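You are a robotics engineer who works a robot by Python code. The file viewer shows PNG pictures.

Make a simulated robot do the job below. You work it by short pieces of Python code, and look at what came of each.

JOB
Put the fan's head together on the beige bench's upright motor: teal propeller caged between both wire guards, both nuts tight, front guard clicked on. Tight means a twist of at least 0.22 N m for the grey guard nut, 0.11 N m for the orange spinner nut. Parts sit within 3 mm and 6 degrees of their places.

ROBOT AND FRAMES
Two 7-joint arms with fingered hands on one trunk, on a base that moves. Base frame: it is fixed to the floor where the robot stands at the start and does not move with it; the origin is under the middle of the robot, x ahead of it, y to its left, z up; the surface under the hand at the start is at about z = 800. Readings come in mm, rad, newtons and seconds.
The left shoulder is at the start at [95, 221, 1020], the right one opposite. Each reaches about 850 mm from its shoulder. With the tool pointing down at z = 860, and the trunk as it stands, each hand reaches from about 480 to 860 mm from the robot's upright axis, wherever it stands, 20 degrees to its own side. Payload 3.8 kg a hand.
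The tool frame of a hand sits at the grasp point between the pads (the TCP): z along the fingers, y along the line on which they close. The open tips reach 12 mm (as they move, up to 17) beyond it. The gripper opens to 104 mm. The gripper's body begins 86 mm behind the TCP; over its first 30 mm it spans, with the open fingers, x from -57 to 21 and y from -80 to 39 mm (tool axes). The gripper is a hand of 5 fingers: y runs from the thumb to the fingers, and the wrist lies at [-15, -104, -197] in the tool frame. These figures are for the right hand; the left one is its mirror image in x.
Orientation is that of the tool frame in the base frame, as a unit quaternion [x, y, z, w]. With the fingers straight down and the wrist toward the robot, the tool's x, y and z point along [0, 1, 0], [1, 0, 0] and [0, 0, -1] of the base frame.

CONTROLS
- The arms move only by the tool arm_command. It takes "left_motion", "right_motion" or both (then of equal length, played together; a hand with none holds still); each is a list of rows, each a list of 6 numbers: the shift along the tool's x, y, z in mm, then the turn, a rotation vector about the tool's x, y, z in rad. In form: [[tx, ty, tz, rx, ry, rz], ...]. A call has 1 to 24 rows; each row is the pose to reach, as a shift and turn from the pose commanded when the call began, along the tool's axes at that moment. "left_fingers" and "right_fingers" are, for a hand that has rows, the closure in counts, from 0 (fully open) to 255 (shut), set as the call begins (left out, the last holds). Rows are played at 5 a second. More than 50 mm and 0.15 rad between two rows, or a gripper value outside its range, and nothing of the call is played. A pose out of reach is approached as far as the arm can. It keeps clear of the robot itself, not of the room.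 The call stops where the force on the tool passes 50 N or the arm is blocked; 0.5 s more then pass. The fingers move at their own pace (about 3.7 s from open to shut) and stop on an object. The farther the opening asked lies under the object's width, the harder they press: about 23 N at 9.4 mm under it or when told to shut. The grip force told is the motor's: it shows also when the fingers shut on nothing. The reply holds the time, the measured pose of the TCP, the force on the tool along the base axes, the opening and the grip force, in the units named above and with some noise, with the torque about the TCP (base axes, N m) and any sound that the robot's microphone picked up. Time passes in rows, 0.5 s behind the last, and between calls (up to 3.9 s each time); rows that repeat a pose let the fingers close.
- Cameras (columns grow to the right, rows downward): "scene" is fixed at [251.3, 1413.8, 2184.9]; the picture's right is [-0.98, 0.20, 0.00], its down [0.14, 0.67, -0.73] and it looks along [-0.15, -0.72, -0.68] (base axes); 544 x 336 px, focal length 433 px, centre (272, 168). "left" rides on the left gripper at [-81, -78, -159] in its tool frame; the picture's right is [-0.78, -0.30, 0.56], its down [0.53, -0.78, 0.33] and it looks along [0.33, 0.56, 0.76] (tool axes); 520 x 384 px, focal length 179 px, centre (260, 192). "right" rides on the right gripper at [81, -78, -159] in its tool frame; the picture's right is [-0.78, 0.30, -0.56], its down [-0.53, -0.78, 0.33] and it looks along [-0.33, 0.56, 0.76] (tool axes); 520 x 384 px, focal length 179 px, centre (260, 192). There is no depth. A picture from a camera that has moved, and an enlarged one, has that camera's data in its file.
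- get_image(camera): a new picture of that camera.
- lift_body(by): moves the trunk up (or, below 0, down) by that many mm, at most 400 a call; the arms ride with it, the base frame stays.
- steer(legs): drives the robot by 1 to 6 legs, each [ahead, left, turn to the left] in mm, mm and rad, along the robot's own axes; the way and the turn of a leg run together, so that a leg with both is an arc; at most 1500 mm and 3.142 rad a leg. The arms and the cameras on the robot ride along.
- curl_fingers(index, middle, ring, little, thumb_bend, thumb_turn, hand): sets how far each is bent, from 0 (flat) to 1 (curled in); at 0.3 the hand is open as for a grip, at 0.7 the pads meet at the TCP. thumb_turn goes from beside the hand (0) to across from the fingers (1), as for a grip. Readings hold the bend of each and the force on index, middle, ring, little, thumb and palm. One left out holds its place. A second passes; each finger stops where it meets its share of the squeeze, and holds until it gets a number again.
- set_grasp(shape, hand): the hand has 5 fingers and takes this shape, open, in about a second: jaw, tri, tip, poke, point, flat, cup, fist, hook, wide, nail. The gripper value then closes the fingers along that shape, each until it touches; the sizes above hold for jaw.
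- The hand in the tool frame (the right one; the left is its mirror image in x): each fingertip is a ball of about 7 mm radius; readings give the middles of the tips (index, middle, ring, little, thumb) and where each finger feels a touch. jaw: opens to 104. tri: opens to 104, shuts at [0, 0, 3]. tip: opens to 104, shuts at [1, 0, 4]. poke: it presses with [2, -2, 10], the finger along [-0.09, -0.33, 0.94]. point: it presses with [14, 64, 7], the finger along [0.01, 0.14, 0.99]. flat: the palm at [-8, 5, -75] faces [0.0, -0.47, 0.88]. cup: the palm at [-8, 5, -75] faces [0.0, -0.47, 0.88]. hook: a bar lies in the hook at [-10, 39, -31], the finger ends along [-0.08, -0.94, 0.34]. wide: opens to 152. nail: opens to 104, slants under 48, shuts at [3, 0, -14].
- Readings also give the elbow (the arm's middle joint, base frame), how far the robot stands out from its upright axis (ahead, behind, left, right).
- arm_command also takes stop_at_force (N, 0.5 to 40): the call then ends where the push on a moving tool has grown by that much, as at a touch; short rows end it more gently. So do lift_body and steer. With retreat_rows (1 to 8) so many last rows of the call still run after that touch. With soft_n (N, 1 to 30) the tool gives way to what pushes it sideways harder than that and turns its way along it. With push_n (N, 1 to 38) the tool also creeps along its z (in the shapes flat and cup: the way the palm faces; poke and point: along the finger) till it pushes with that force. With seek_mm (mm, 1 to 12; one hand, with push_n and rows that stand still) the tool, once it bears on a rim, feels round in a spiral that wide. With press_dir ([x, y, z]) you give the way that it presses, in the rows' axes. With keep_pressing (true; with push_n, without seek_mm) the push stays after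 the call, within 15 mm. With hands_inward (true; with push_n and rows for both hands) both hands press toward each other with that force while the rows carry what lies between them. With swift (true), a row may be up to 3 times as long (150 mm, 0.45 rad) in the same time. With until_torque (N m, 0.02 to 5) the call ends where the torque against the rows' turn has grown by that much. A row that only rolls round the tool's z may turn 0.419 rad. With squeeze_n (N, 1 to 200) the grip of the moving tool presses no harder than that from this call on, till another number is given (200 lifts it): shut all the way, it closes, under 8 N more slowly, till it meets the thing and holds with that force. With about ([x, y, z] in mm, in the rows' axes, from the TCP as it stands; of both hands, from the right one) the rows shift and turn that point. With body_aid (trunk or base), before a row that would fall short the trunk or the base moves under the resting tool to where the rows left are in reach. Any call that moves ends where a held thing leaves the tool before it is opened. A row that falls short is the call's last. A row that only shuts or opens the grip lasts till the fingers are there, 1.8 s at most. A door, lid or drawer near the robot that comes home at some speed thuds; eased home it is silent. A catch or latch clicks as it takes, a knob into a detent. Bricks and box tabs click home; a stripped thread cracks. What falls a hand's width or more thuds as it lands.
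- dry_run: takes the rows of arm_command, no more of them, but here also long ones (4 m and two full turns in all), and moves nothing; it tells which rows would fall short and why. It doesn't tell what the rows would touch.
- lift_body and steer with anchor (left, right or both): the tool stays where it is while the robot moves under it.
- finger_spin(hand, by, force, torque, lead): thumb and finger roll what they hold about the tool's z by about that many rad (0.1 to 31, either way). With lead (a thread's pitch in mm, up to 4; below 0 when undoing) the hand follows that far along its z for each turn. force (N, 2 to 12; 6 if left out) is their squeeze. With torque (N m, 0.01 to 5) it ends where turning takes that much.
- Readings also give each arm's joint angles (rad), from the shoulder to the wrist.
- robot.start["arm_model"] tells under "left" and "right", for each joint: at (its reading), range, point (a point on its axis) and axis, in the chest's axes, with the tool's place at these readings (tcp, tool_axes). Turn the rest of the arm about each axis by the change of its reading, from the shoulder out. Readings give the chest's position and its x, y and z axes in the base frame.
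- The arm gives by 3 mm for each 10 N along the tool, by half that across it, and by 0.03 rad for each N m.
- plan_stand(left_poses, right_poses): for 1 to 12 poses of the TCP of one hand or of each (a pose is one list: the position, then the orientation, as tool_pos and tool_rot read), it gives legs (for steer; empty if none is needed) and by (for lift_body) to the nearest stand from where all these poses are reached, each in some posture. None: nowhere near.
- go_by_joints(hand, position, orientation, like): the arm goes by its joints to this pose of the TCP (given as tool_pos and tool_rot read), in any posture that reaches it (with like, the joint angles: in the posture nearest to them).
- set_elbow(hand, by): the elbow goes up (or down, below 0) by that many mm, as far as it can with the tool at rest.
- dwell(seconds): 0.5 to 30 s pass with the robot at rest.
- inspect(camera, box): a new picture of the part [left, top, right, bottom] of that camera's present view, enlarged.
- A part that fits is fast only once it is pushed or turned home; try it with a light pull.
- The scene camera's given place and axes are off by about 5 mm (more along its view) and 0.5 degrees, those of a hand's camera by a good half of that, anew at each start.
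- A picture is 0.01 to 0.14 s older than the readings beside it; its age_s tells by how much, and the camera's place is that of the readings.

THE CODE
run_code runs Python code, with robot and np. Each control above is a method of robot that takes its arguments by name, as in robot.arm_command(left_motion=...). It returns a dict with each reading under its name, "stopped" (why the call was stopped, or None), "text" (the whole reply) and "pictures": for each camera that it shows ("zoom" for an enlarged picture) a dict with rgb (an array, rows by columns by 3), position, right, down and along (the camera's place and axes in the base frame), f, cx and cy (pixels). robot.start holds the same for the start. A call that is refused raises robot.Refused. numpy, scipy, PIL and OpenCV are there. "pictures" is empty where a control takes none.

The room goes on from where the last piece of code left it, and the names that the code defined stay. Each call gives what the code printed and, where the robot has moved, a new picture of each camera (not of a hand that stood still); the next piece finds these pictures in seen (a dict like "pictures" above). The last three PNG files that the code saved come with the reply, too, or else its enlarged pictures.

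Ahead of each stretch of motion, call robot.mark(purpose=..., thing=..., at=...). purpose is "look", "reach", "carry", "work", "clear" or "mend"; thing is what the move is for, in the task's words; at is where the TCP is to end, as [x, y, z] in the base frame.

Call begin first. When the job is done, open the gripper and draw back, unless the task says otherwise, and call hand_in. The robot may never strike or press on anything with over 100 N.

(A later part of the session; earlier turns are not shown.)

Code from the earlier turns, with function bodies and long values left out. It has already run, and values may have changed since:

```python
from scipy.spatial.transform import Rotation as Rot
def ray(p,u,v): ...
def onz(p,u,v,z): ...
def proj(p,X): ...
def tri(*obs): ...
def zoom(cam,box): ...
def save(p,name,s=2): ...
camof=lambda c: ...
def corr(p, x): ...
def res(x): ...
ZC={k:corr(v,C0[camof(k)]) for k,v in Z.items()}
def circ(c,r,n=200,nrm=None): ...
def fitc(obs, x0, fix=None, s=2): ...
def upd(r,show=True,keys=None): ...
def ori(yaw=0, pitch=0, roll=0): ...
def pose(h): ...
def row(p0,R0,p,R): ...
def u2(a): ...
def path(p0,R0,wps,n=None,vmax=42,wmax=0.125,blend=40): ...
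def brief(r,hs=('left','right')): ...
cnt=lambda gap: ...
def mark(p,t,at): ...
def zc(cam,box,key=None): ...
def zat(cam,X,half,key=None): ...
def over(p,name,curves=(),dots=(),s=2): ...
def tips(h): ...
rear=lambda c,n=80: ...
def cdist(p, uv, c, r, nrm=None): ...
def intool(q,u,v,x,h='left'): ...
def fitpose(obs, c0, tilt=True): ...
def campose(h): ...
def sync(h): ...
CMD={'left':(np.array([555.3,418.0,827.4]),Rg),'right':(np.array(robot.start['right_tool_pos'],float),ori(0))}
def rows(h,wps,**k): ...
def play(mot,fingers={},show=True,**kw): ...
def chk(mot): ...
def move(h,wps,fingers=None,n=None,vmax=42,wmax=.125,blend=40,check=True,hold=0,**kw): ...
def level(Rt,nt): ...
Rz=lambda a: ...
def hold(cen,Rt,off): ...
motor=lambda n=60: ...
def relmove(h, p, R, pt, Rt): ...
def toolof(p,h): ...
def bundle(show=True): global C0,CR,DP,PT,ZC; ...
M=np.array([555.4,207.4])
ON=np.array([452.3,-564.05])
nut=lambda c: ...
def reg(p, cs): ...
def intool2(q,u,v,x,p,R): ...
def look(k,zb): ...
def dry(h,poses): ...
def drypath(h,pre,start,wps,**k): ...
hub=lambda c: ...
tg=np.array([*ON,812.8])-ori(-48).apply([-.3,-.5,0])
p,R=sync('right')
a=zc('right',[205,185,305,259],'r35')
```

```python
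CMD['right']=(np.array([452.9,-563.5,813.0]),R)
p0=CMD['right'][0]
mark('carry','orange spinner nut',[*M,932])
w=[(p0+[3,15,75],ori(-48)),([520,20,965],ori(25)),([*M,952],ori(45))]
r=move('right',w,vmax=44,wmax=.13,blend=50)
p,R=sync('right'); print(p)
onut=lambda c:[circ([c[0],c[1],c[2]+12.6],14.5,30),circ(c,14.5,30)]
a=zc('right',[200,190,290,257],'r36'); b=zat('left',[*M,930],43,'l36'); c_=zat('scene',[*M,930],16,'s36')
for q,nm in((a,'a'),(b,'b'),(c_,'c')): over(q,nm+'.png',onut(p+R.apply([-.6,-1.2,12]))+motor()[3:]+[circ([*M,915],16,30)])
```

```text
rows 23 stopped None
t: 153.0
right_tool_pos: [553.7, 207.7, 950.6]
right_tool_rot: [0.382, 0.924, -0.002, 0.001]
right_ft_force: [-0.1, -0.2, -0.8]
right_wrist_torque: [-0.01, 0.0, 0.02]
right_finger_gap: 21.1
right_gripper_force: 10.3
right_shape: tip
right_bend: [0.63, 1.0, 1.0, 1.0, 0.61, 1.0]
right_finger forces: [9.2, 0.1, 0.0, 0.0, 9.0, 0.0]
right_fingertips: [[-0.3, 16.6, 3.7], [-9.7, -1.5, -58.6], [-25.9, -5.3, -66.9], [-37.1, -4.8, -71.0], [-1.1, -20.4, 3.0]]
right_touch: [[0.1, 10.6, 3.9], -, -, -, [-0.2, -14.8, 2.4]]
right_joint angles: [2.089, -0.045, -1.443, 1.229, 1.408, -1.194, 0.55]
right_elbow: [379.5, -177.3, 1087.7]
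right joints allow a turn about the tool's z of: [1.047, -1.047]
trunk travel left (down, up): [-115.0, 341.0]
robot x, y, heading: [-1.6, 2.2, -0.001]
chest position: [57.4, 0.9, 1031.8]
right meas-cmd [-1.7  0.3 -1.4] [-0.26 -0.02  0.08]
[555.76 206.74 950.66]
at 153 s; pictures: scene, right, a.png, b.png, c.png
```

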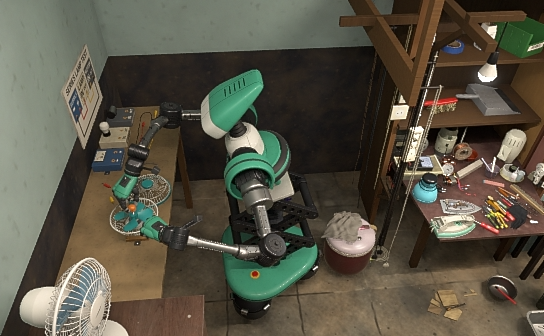

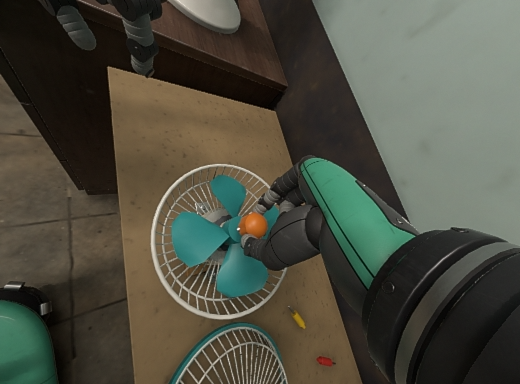

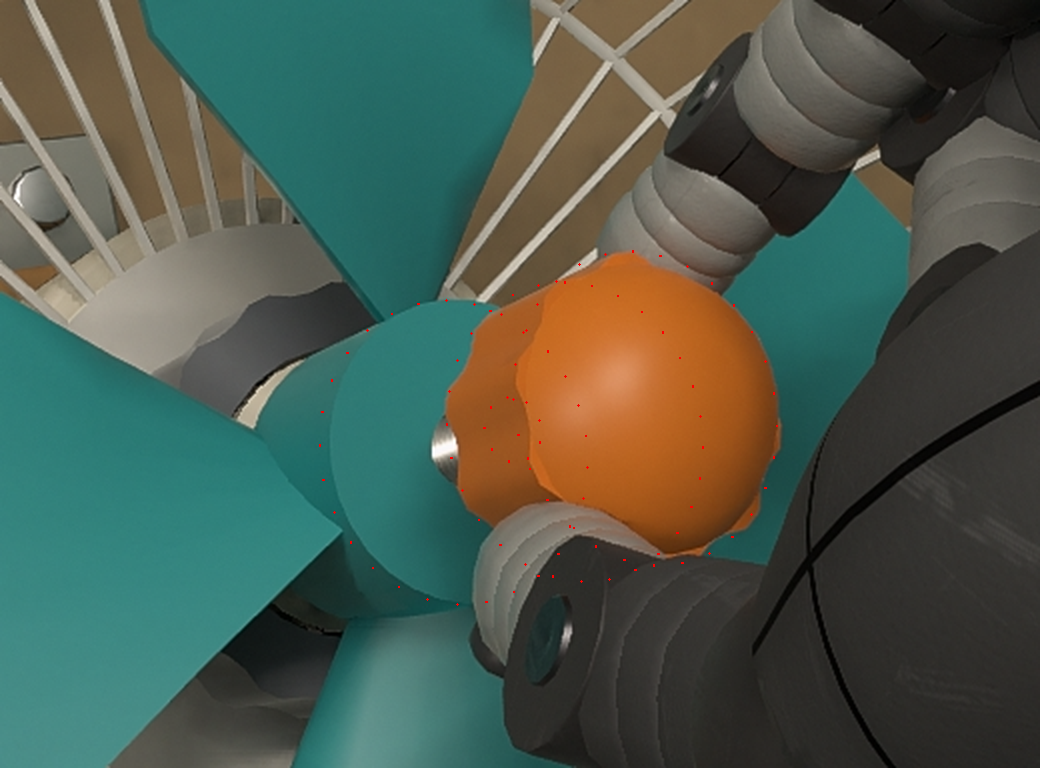

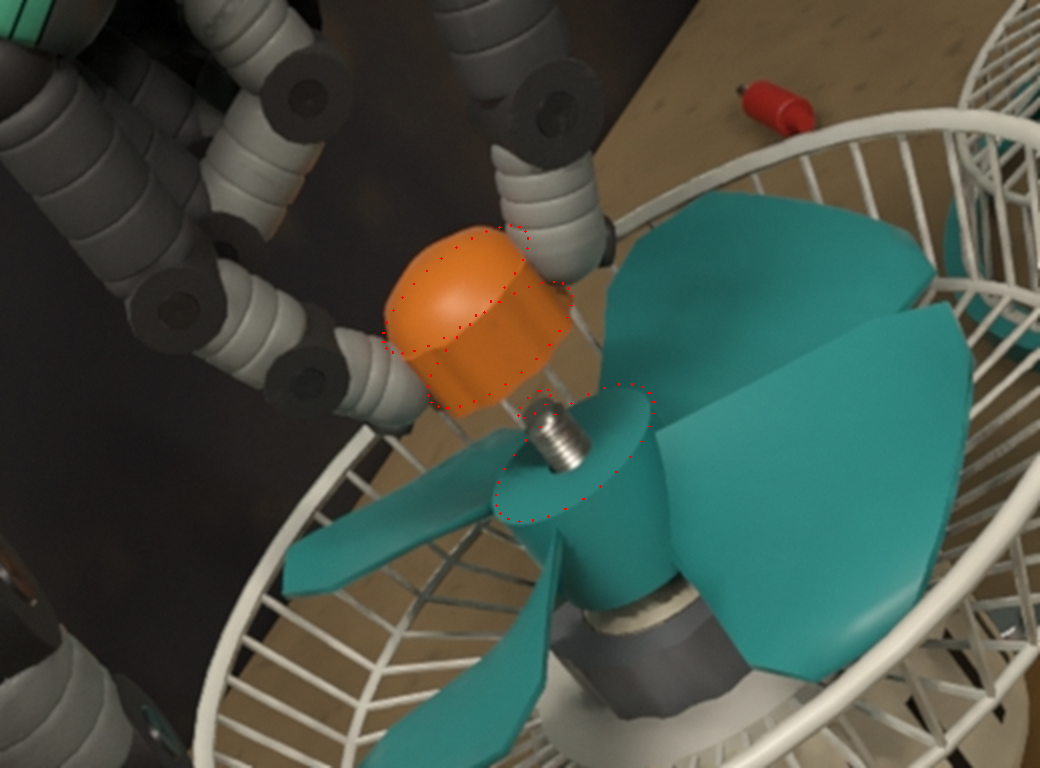

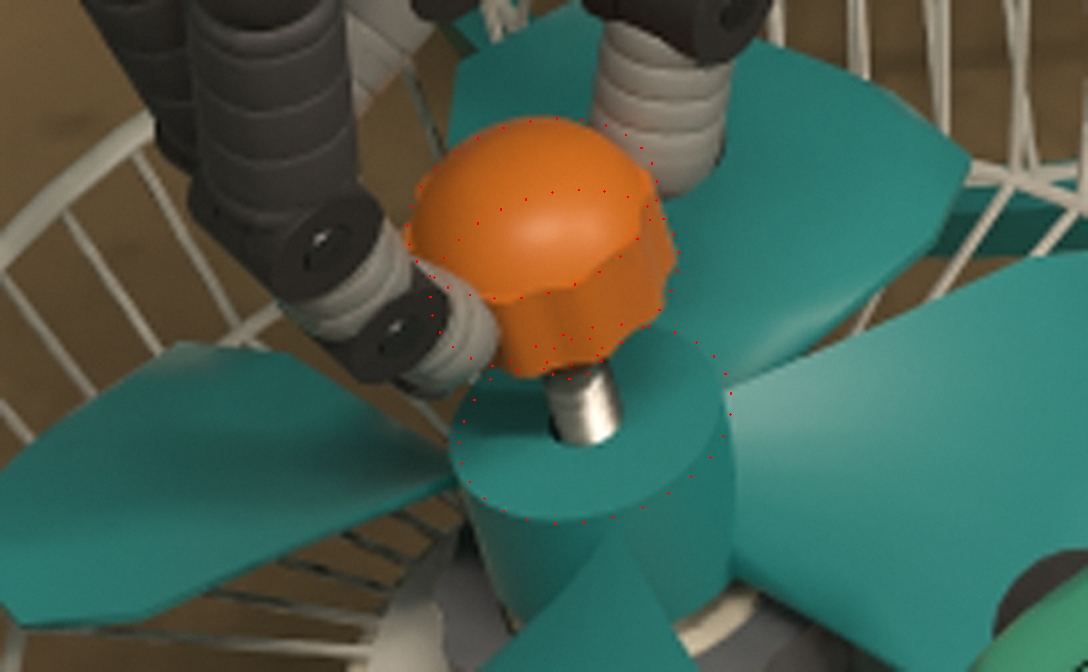

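```python
HT=[556.1,206.9,915.0]
qa=reg(ZC['r36'],[(HT,16.03,[(331,440),(345,365),(390,316),(450,299),(490,305),(345,520),(385,575),(440,601)])])
qb=reg(ZC['l36'],[(HT,16.03,[(493,502),(515,462),(600,395),(635,388),(651,410),(625,463),(570,510),(520,525)])])
qc=reg(ZC['s36'],[(HT,16.03,[(449,440),(470,490),(550,520),(640,502),(700,458),(724,395),(700,345)])])
ob=[(qa,0,14.5,[(445,402),(478,325),(461,505)]),(qa,12.6,14.5,[(517,380),(533,470),(548,290),(625,252),(781,440),(755,515),(690,555)]),
(qb,0,14.5,[(440,408),(462,416),(505,400),(545,367),(572,322),(572,296)]),
(qc,12.6,14.5,[(404,238),(418,187),(505,304),(575,290),(640,240),(650,178)]),(qc,0,14.5,[(525,378),(600,362),(660,315),(677,260)])]
c,n=fitpose(ob,[555,207,938,0.001,0.001]); d=M-c[:2]; print(d)
assert np.linalg.norm(d)<3
p0,R0=CMD['right']
r=move('right',[(p0+[*d,928.5-c[2]],R0)],n=3)
b=zat('left',[*M,930],43,'l37'); c_=zat('scene',[*M,930],16,'s37'); b['position']=qb['position']; c_['position']=qc['position']
LP=qb['position']; SP=qc['position']
for q,nm in((b,'b'),(c_,'c')): over(q,nm+'.png',onut(np.array([*M,928.5]))+[circ(HT,16,30)])
```

```text
reg [ 0.27 -0.31 -0.79]
reg [-0.28 -0.47  0.8 ]
reg [-0.21  0.02 -0.28]
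centre [555.54 204.62 937.43] tilt deg [1.33 2.59] rms px 1.44
[-0.14  2.78]
rows 3 stopped None
t: 154.1
right_tool_pos: [555.2, 210.5, 940.6]
right_tool_rot: [0.382, 0.924, -0.002, 0.001]
right_ft_force: [-0.5, -0.2, -0.7]
right_wrist_torque: [0.01, 0.01, 0.0]
right_finger_gap: 21.1
right_gripper_force: 9.9
right_shape: tip
right_bend: [0.63, 1.0, 1.0, 1.0, 0.61, 1.0]
right_finger forces: [9.1, 0.1, 0.0, 0.0, 9.1, 0.1]
right_fingertips: [[-0.3, 16.6, 3.7], [-9.7, -1.5, -58.6], [-25.9, -5.3, -66.9], [-37.1, -4.8, -71.0], [-1.1, -20.4, 3.0]]
right_touch: [[-0.4, 10.8, 4.4], -, -, -, [-0.1, -14.4, 2.8]]
right_joint angles: [2.114, -0.047, -1.51, 1.229, 1.449, -1.141, 0.562]
right_elbow: [377.1, -176.2, 1089.3]
right joints allow a turn about the tool's z of: [1.047, -1.047]
trunk travel left (down, up): [-115.0, 341.0]
robot x, y, heading: [-1.7, 2.2, -0.001]
chest position: [56.5, 0.8, 1031.6]
right meas-cmd [-0.06  0.32 -2.47] [-0.26 -0.02  0.08]
at 154 s; pictures: scene, right, b.png, c.png
```

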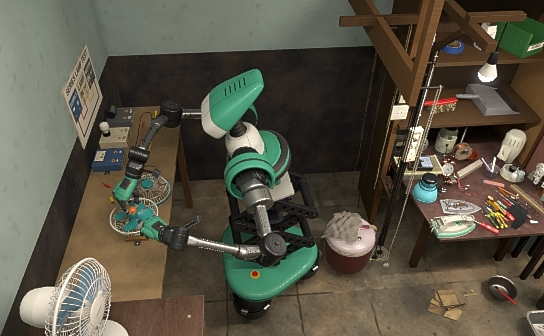

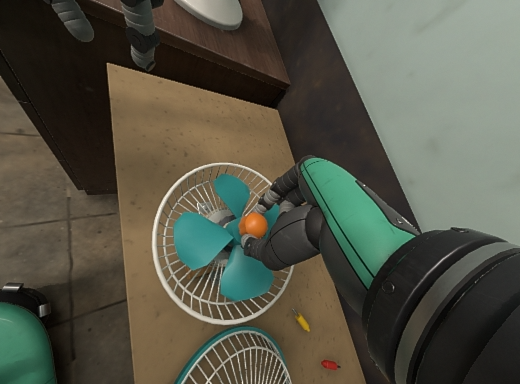

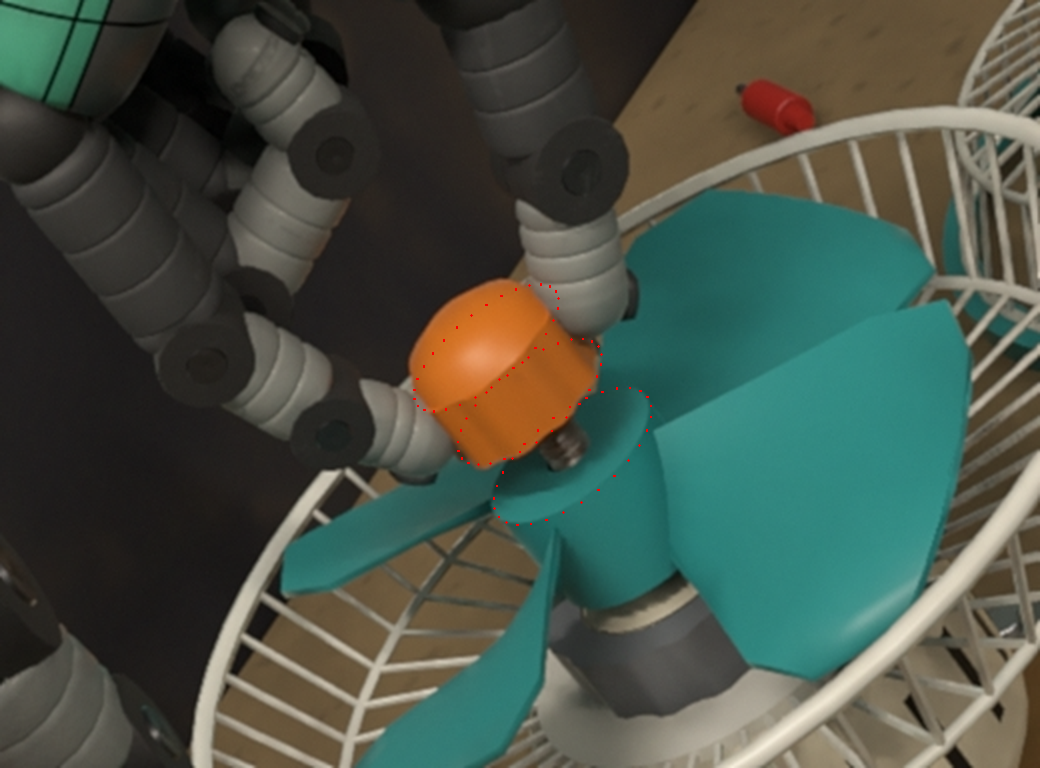

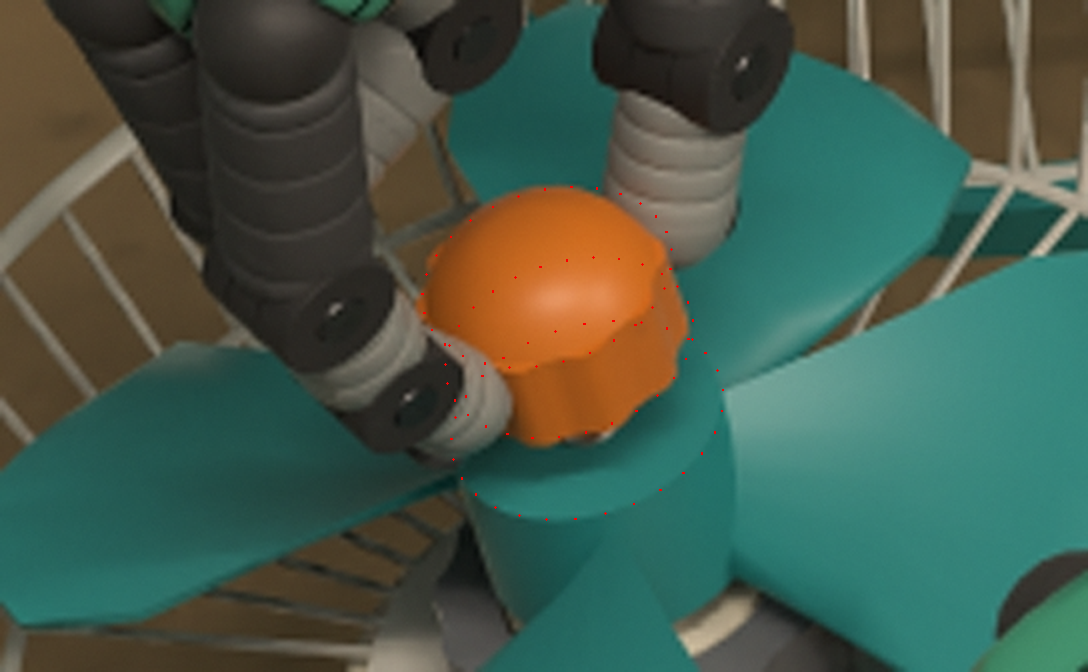

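```python
p0,R0=CMD['right']
dR=Rot.from_rotvec(np.cross(n,[0,0,1])*.8); cb=p0+[0,0,-13]
p1=cb+[-.2,-.4,-1]+dR.apply(p0-cb)
r=move('right',[(p1,dR*R0),(p1+[0,0,-11],dR*R0)],n=8,blend=1,wmax=.6,stop_at_force=2.5)
def look2(k,zb):
    b=zat('left',[*M,930],43,'l'+k); c_=zat('scene',[*M,925],22,'s'+k); c_['position']=SP
    if np.linalg.norm(b['position']-LP)<5: b['position']=LP
    for q,nm in((b,'b'),(c_,'c')): over(q,nm+'.png',onut(np.array([*M,zb]))+[circ(HT,16,30)])
p,R=sync('right'); print(p)
look2('38',921)
```

```text
rows 8 stopped stopped in row 8 (right hand): the force on the tool changed by as much as was asked; the commanded pose now lies on the row's line, as far along as the tool got
t: 156.3
right_tool_pos: [554.4, 210.0, 930.9]
right_tool_rot: [0.383, 0.924, 0.02, 0.002]
right_ft_force: [-0.6, 0.2, 2.4]
right_wrist_torque: [-0.02, 0.03, 0.02]
right_finger_gap: 20.9
right_gripper_force: 10.3
right_shape: tip
right_bend: [0.62, 1.0, 1.0, 1.0, 0.61, 1.0]
right_finger forces: [9.8, 0.0, 0.0, 0.0, 10.1, 0.0]
right_fingertips: [[-0.3, 16.6, 3.7], [-9.7, -1.5, -58.6], [-25.9, -5.3, -66.9], [-37.1, -4.8, -71.0], [0.0, -20.0, 2.3]]
right_touch: [[0.5, 12.3, 3.7], -, -, -, [0.0, -13.9, 2.9]]
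right_joint angles: [2.089, -0.003, -1.517, 1.302, 1.403, -1.091, 0.611]
right_elbow: [377.6, -188.9, 1083.3]
right joints allow a turn about the tool's z of: [1.047, -1.222]
trunk travel left (down, up): [-116.0, 341.0]
robot x, y, heading: [-1.6, 2.2, -0.001]
chest position: [56.5, 0.7, 1031.6]
stopped in row 8 (right hand): the force on the tool changed by as much as was asked; the commanded pose now lies on the row's line, as far along as the tool got
right meas-cmd [0. 0. 0.] [0. 0. 0.]
[554.69 207.87 932.52]
at 156 s; pictures: scene, right, b.png, c.png
```

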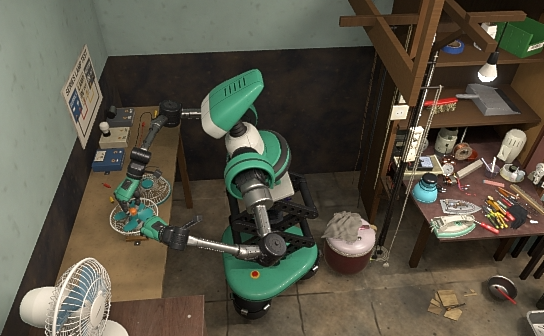

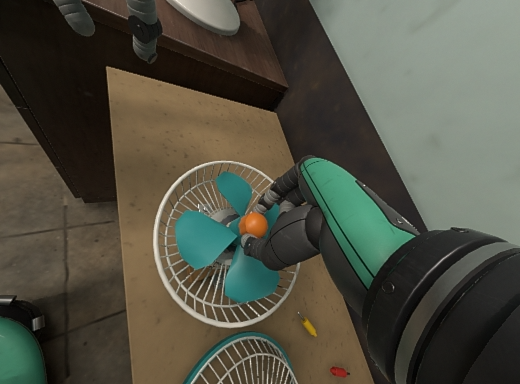

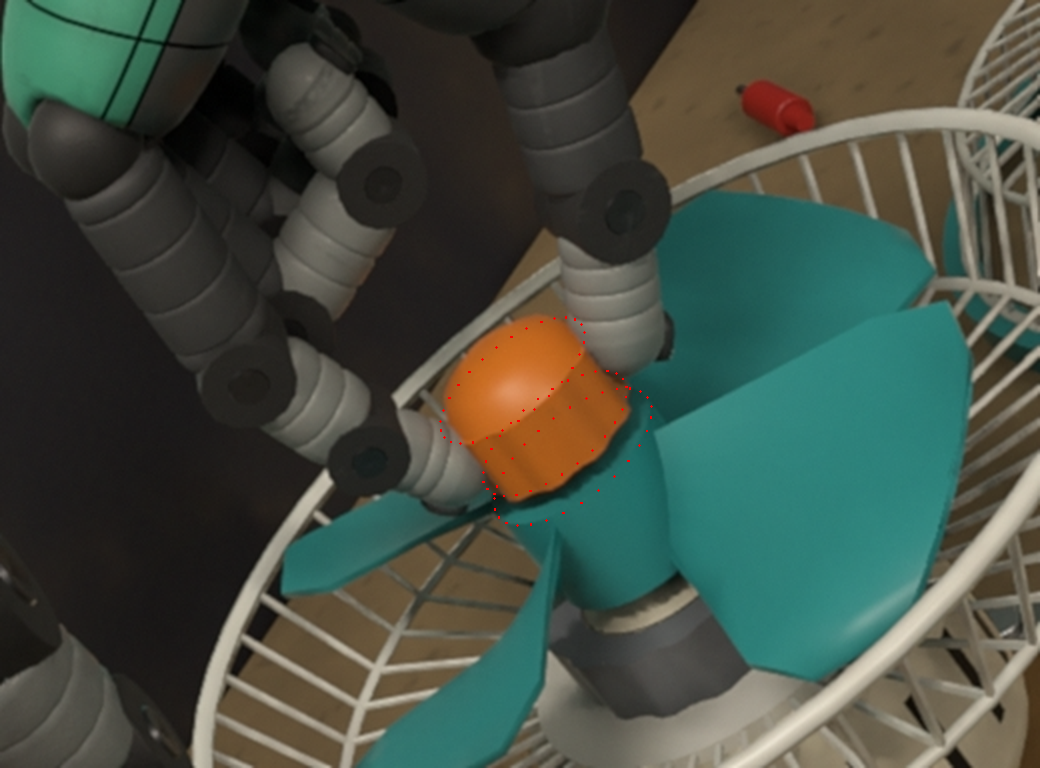

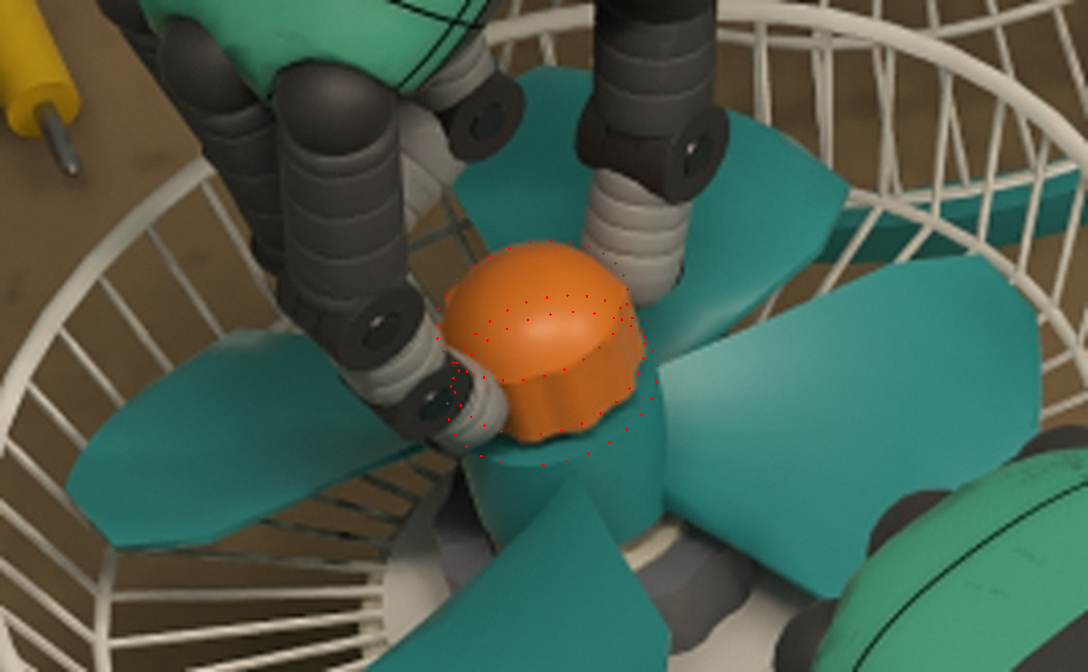

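```python
q=ZC['l2s']
def zonaxis(q,u,v):
    o,d=ray(q,u/2,v/2); t=((M-o[:2])@d[:2])/(d[:2]@d[:2]); return round(float(o[2]+t*d[2]),2)
print([zonaxis(q,*a) for a in[(434,274),(439,290),(443,305),(449,320),(455,334),(460,349),(466,363),(471,378)]])
print([zonaxis(q,*a) for a in[(549,193),(555,208),(560,223),(565,238),(570,253),(575,268),(580,283),(585,298)]])
mark('work','orange spinner nut',[*M,927])
r=upd(robot.finger_spin(hand='right',by=6.28,force=6,torque=0.08,lead=1.25),False); brief(r,('right',)); CMD['right']=pose('right')
look2('39',921)
```

```text
[924.11, 922.79, 921.58, 920.26, 919.01, 917.74, 916.47, 915.18]
[924.0, 922.74, 921.52, 920.3, 919.07, 917.83, 916.59, 915.34]
t: 176.8
right_tool_pos: [554.7, 210.3, 930.8]
right_tool_rot: [0.383, 0.924, 0.02, 0.002]
right_ft_force: [-0.2, -0.1, 0.2]
right_wrist_torque: [0.02, -0.02, -0.01]
right_finger_gap: 28.7
right_gripper_force: 0.0
right_shape: tip
right_bend: [0.6, 0.96, 0.97, 0.99, 0.59, 1.0]
right_finger forces: [0.0, 0.0, 0.0, 0.1, 0.1, 0.1]
right_fingertips: [[6.9, 18.7, 3.4], [-8.4, -3.4, -51.7], [-24.6, -5.4, -59.3], [-37.5, -7.8, -65.4], [-7.6, -23.4, 2.9]]
right_joint angles: [2.087, -0.003, -1.52, 1.304, 1.4, -1.089, 0.614]
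right_elbow: [381.6, -192.6, 1084.4]
trunk travel left (down, up): [-116.0, 341.0]
robot x, y, heading: [-1.6, 2.2, -0.001]
chest position: [56.7, 0.8, 1031.6]
fingers rolled: 6.301
strokes: 10
at 177 s; pictures: scene, right, b.png, c.png
```

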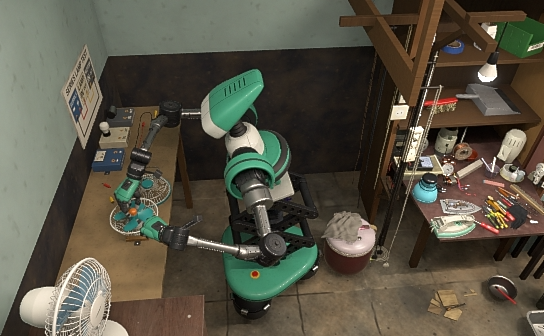

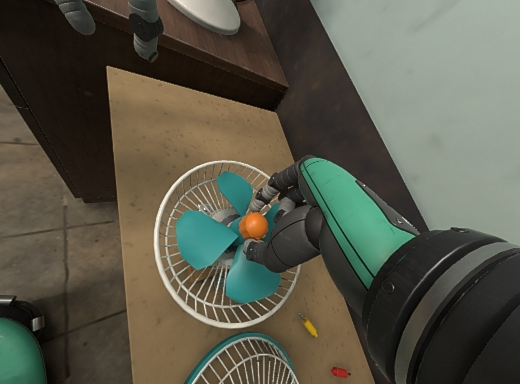

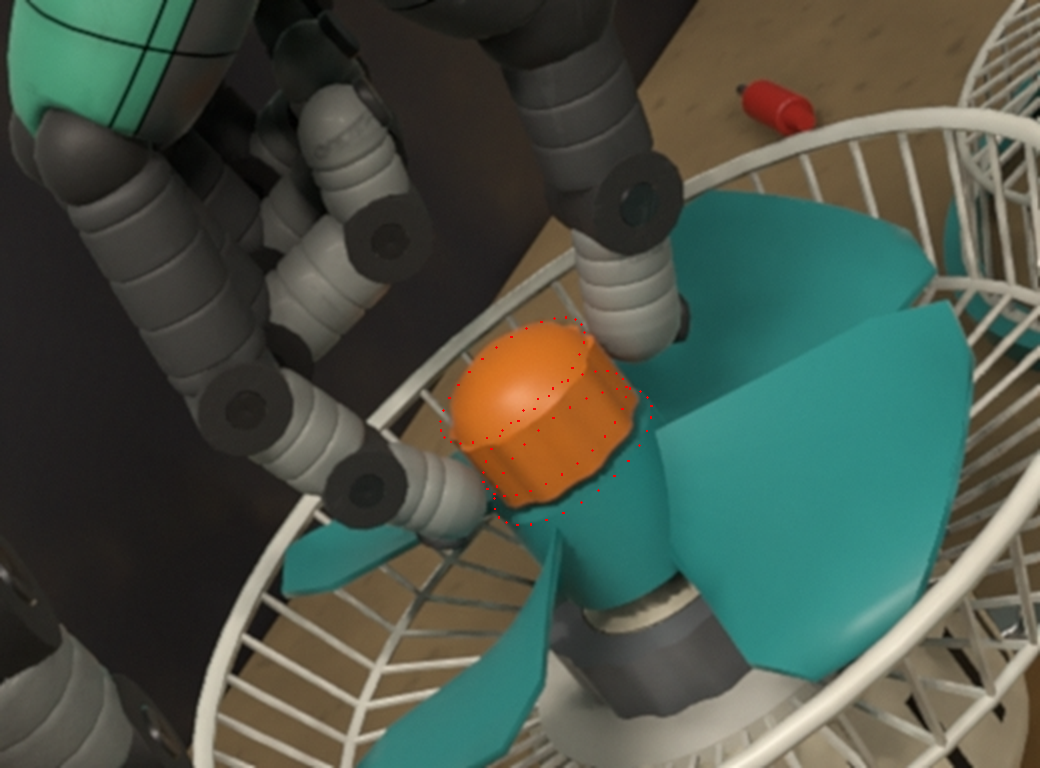

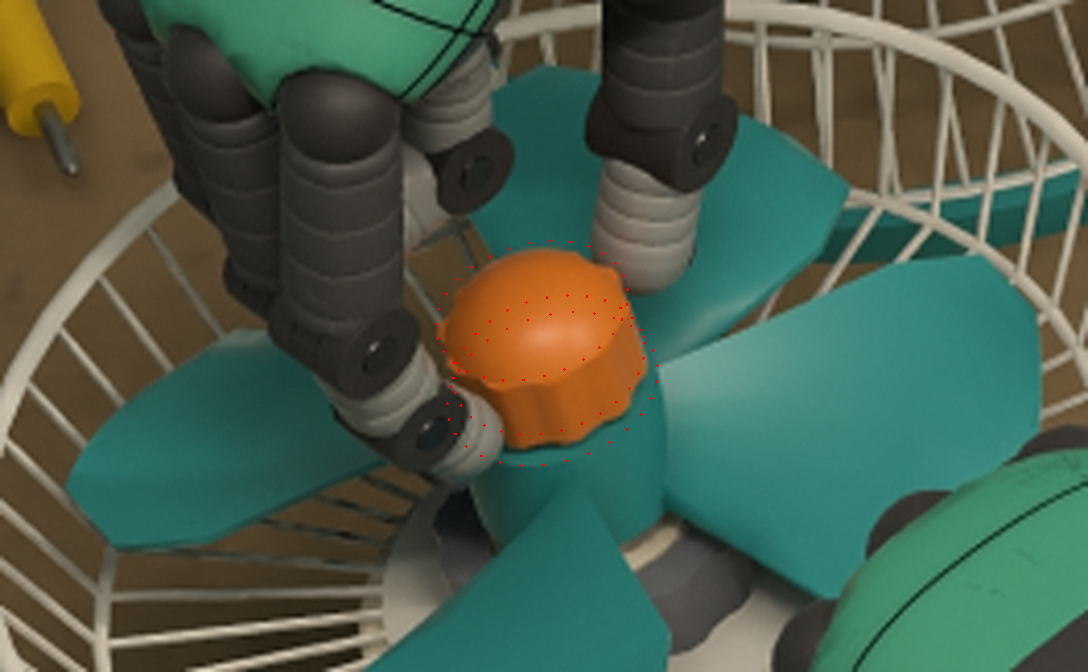

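```python
mark('work','orange spinner nut',[*M,927])
r=upd(robot.finger_spin(hand='right',by=19,force=7,torque=0.17,lead=1.25),False); brief(r,('right',)); CMD['right']=pose('right')
look2('40',915)
```

```text
t: 250.5
right_tool_pos: [564.5, 210.0, 926.6]
right_tool_rot: [0.781, 0.624, 0.014, -0.014]
right_ft_force: [0.0, -0.1, 0.2]
right_mean force: [-0.03, -0.48, -0.36]
right_wrist_torque: [0.0, -0.01, 0.04]
right_finger_gap: 52.6
right_gripper_force: 0.0
right_shape: tip
right_bend: [0.5, 0.93, 0.96, 0.97, 0.5, 1.0]
right_finger forces: [0.1, 0.1, 0.1, 0.1, 0.1, 0.0]
right_fingertips: [[-0.4, 32.9, 4.0], [-8.3, -4.1, -47.5], [-25.8, -6.5, -57.7], [-37.8, -7.7, -63.2], [0.5, -33.6, 3.7]]
right_joint angles: [2.063, -0.328, -1.463, 0.997, 1.052, -1.644, 1.508]
right_elbow: [355.0, -101.0, 1073.2]
trunk travel left (down, up): [-116.0, 340.0]
robot x, y, heading: [-1.6, 2.2, -0.001]
chest position: [56.2, 0.7, 1033.0]
fingers rolled: 10.559
strokes: 18
stopped: the twist at the wrist rose to the torque asked for
at 251 s; pictures: scene, right, b.png, c.png
```

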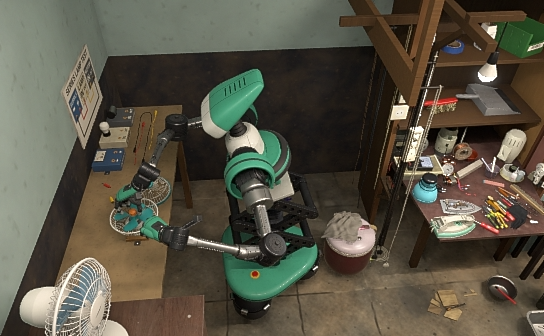

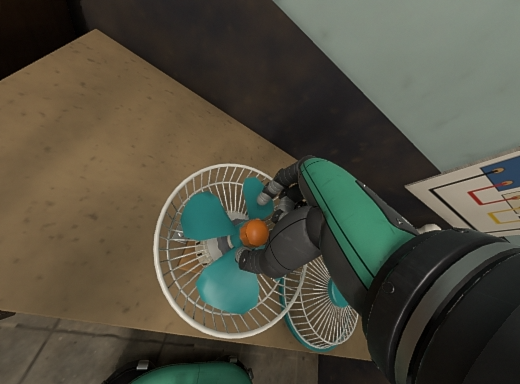

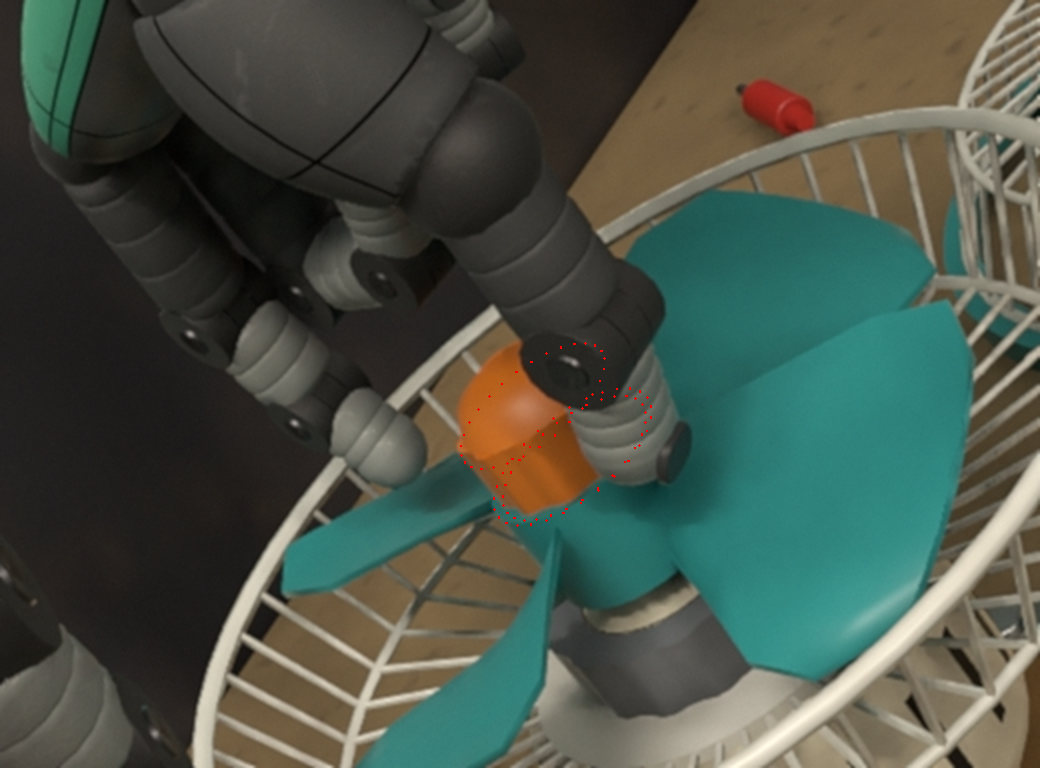

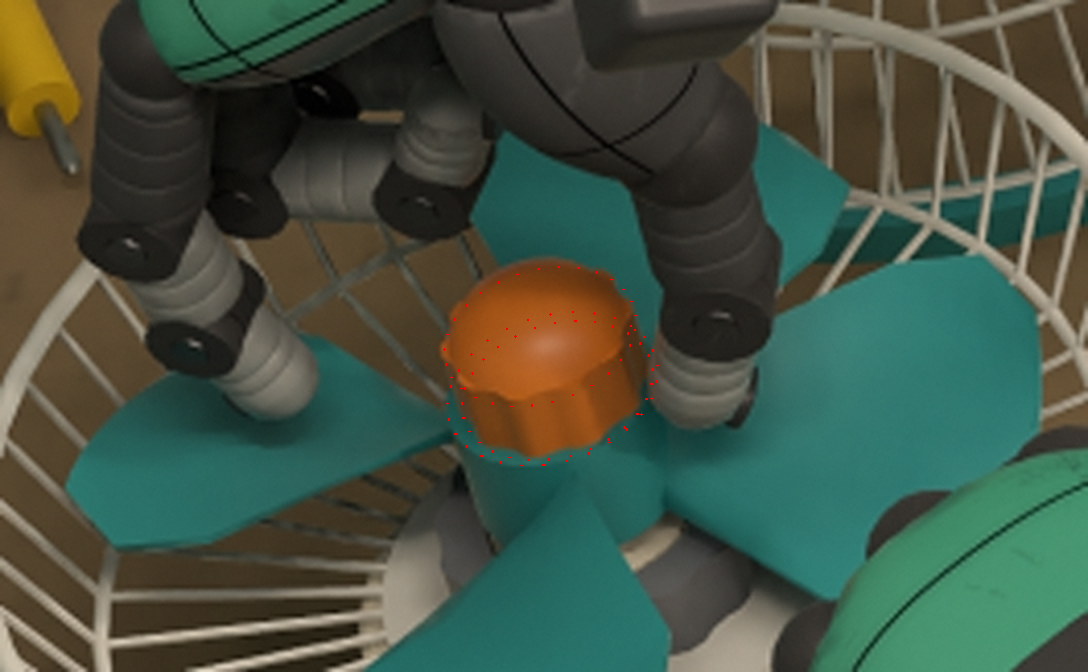

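```python
p,R=sync('right'); print(p)
a=zc('right',[205,195,291,259],'r41'); over(a,'a.png',[circ(HT,16,30)])
b=zat('left',[*M,918],20,'l41'); over(b,'b.png')
c_=zat('scene',[*M,918],9,'s41'); over(c_,'c.png')
```

```text
[563.56 207.97 926.77]
at 251 s; pictures: a.png, b.png, c.png
```

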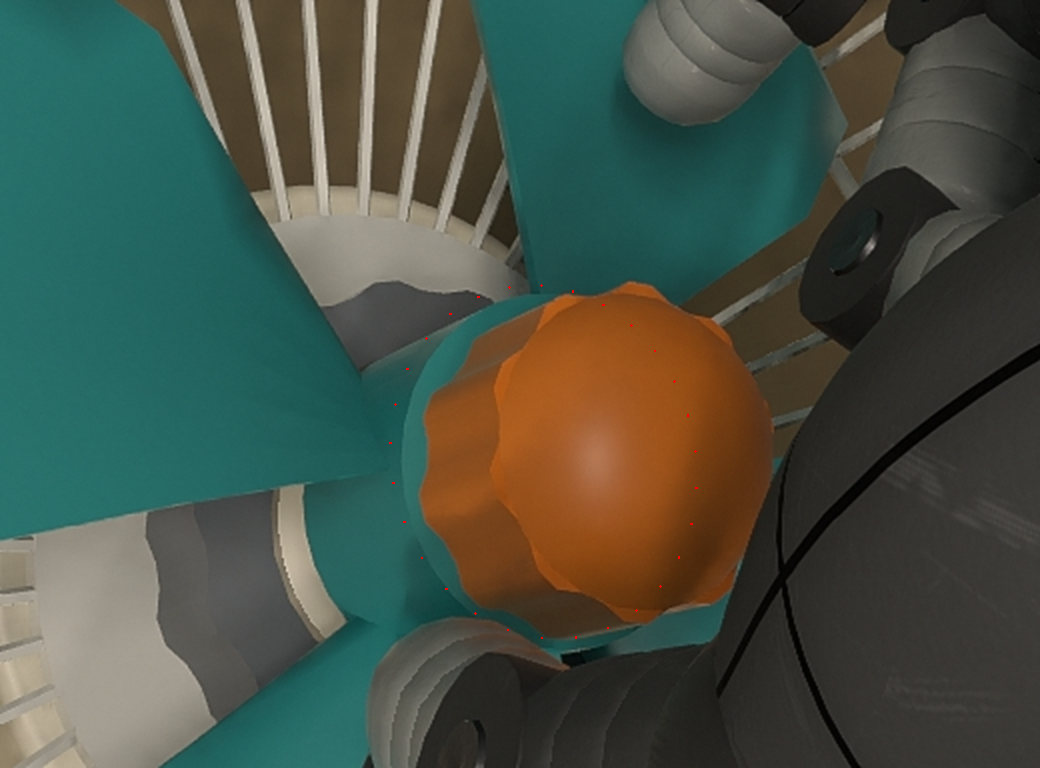

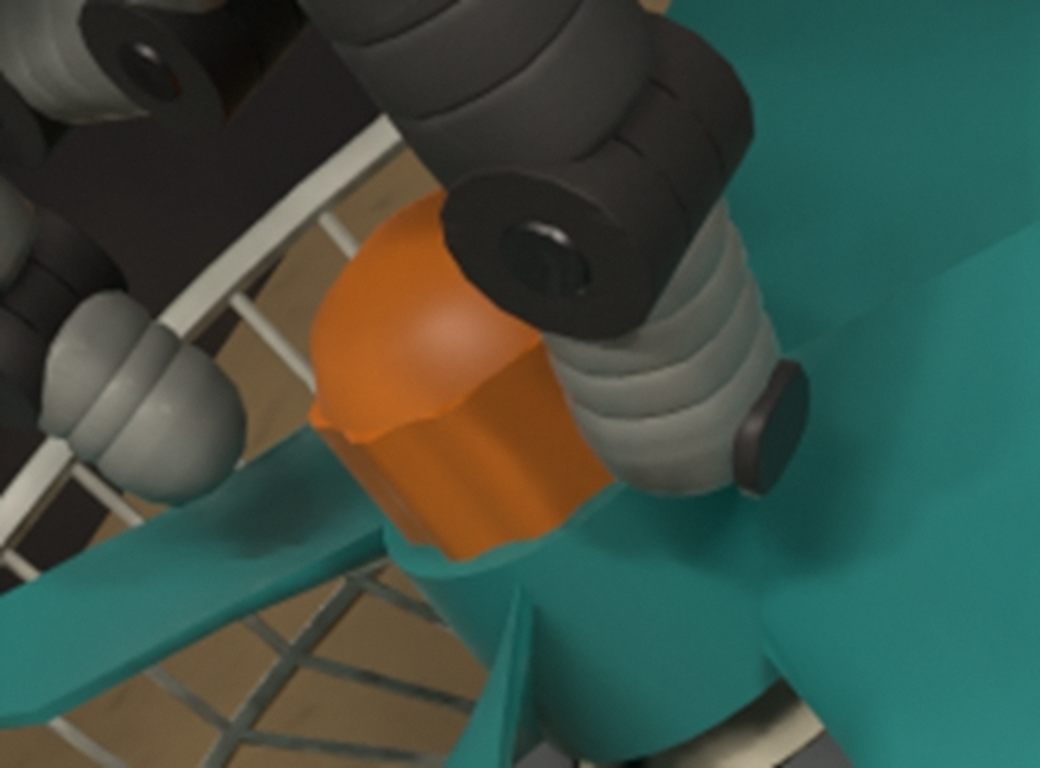

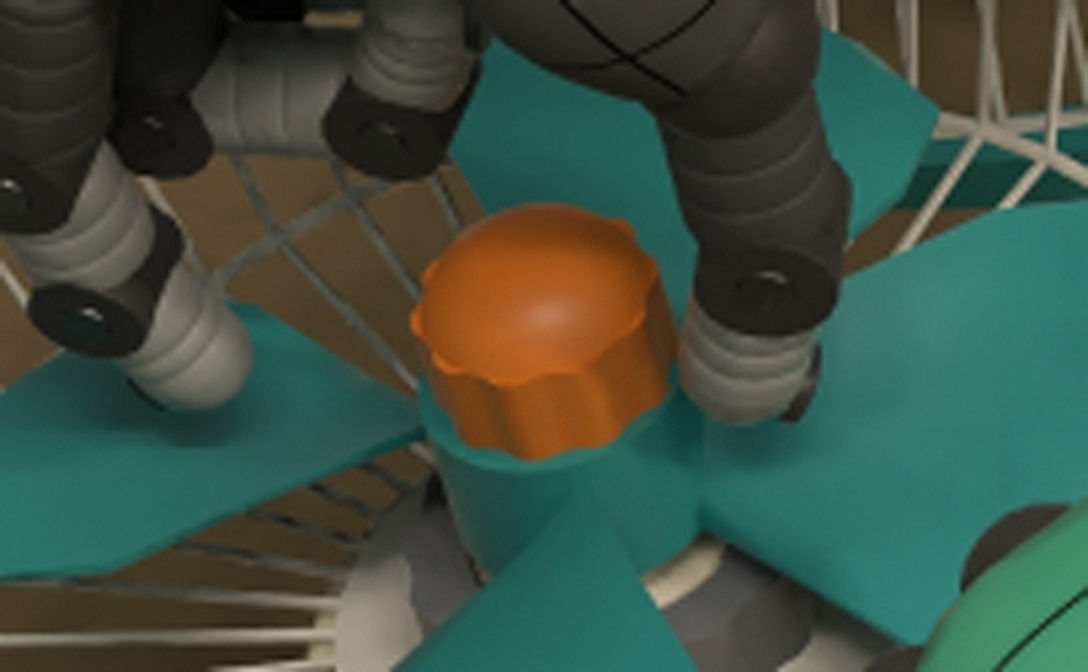

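```python
q=reg(ZC['r41'],[(HT,16.03,[(402,455),(415,385),(455,328),(520,296),(415,530),(450,592),(570,650)]),([*M,874.7],36.05,[(285,222),(360,217),(440,233),(500,265)])])
pt=p+(q['position']-ZC['r41']['position']); print(pt)
CMD['right']=(np.array([pt[0],pt[1],(pt[2]+926.7)/2]),R)
Rt=ori(50); tg=np.array([*M,926.3])-Rt.apply([-.5,-.8,0])
mark('work','orange spinner nut',tg)
r=move('right',[(tg+[0,0,2],ori(5)),(tg,Rt)],fingers=cnt(38),blend=20,wmax=.135)
p,R=sync('right'); print(p)
a=zc('right',[205,190,291,254],'r42'); over(a,'a.png',[circ(HT,16,30)],tips('right'))
```

```text
reg [0.18 2.38 2.85]
[563.74 210.36 929.62]
rows 10 stopped None
t: 253.0
right_tool_pos: [556.8, 207.8, 923.6]
right_tool_rot: [0.34, 0.94, 0.0, 0.003]
right_ft_force: [-0.5, 0.6, 0.6]
right_wrist_torque: [-0.02, 0.0, 0.03]
right_finger_gap: 39.2
right_gripper_force: 0.0
right_shape: tip
right_bend: [0.55, 0.93, 0.95, 0.96, 0.55, 1.0]
right_finger forces: [0.0, 0.1, 0.0, 0.0, 0.0, 0.0]
right_fingertips: [[0.0, 25.3, 4.5], [-7.9, -2.5, -47.5], [-24.4, -6.4, -55.1], [-37.1, -9.0, -61.8], [0.1, -27.2, 3.0]]
right_joint angles: [2.03, -0.023, -1.468, 1.248, 1.415, -1.126, 0.45]
right_elbow: [382.1, -184.8, 1072.8]
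right joints allow a turn about the tool's z of: [1.222, -1.047]
trunk travel left (down, up): [-116.0, 340.0]
robot x, y, heading: [-1.6, 2.2, -0.001]
chest position: [56.3, 0.8, 1033.3]
right meas-cmd [ 1.27 -0.53 -2.7 ] [-0.12 -0.32  0.23]
[557.53 206.82 924.12]
at 253 s; pictures: scene, right, a.png
```

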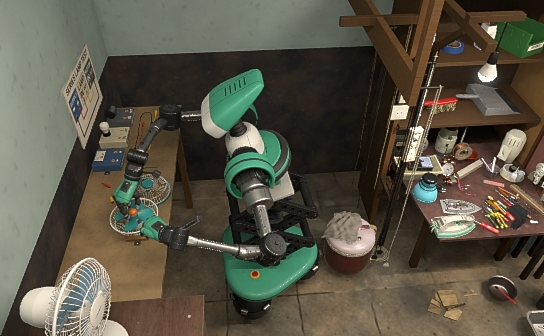

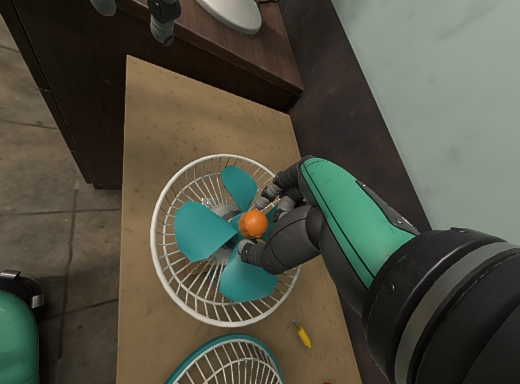

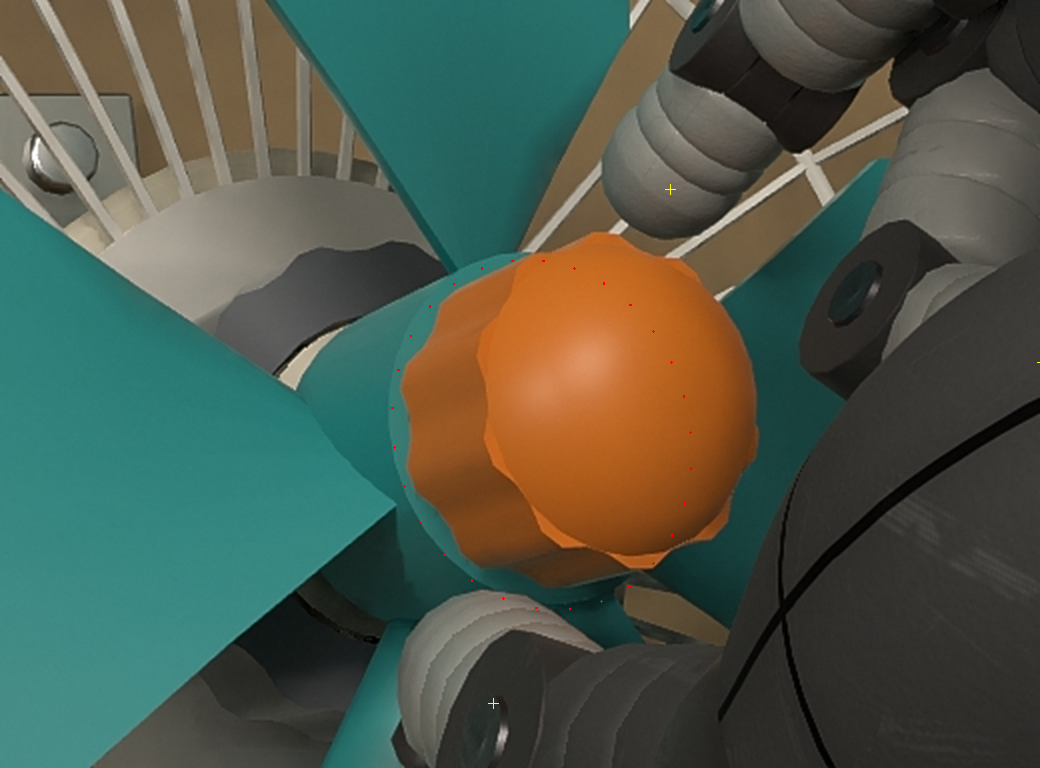

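```python
r=play({'right':[[2.7,.3,-1.6,0,0,0]]*6},{'right':255},squeeze_n=16)
p,R=sync('right'); print(p)
a=zc('right',[205,190,291,254],'r43'); over(a,'a.png',[circ(HT,16,30)],tips('right'))
b=zat('left',[*M,918],20,'l43'); over(b,'b.png')
c_=zat('scene',[*M,918],9,'s43'); over(c_,'c.png')
```

```text
rows 6 stopped None
t: 254.6
right_tool_pos: [554.7, 209.2, 925.9]
right_tool_rot: [0.341, 0.94, 0.0, 0.003]
right_ft_force: [1.9, -1.0, 0.4]
right_mean force: [-0.06, 0.02, 0.2]
right_wrist_torque: [0.0, -0.04, -0.05]
right_finger_gap: 24.3
right_gripper_force: 16.2
right_shape: tip
right_bend: [0.64, 0.95, 0.97, 0.98, 0.6, 1.0]
right_finger forces: [12.4, 0.0, 0.1, 0.1, 12.4, 0.0]
right_fingertips: [[1.7, 14.7, 3.6], [-8.2, -3.2, -49.2], [-24.8, -6.6, -57.3], [-36.3, -8.1, -64.4], [0.3, -20.1, 1.9]]
right_touch: [[2.4, 11.3, 3.7], -, -, -, [0.7, -14.7, 2.7]]
right_joint angles: [2.033, -0.03, -1.466, 1.244, 1.414, -1.129, 0.457]
right_elbow: [378.8, -183.6, 1074.9]
right joints allow a turn about the tool's z of: [1.222, -1.047]
trunk travel left (down, up): [-116.0, 340.0]
robot x, y, heading: [-1.6, 2.2, -0.001]
chest position: [56.2, 0.7, 1033.3]
right meas-cmd [ 1.04 -1.1  -2.  ] [-0.12 -0.32  0.12]
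[554.39 209.25 925.8 ]
at 255 s; pictures: scene, right, a.png, b.png, c.png
```

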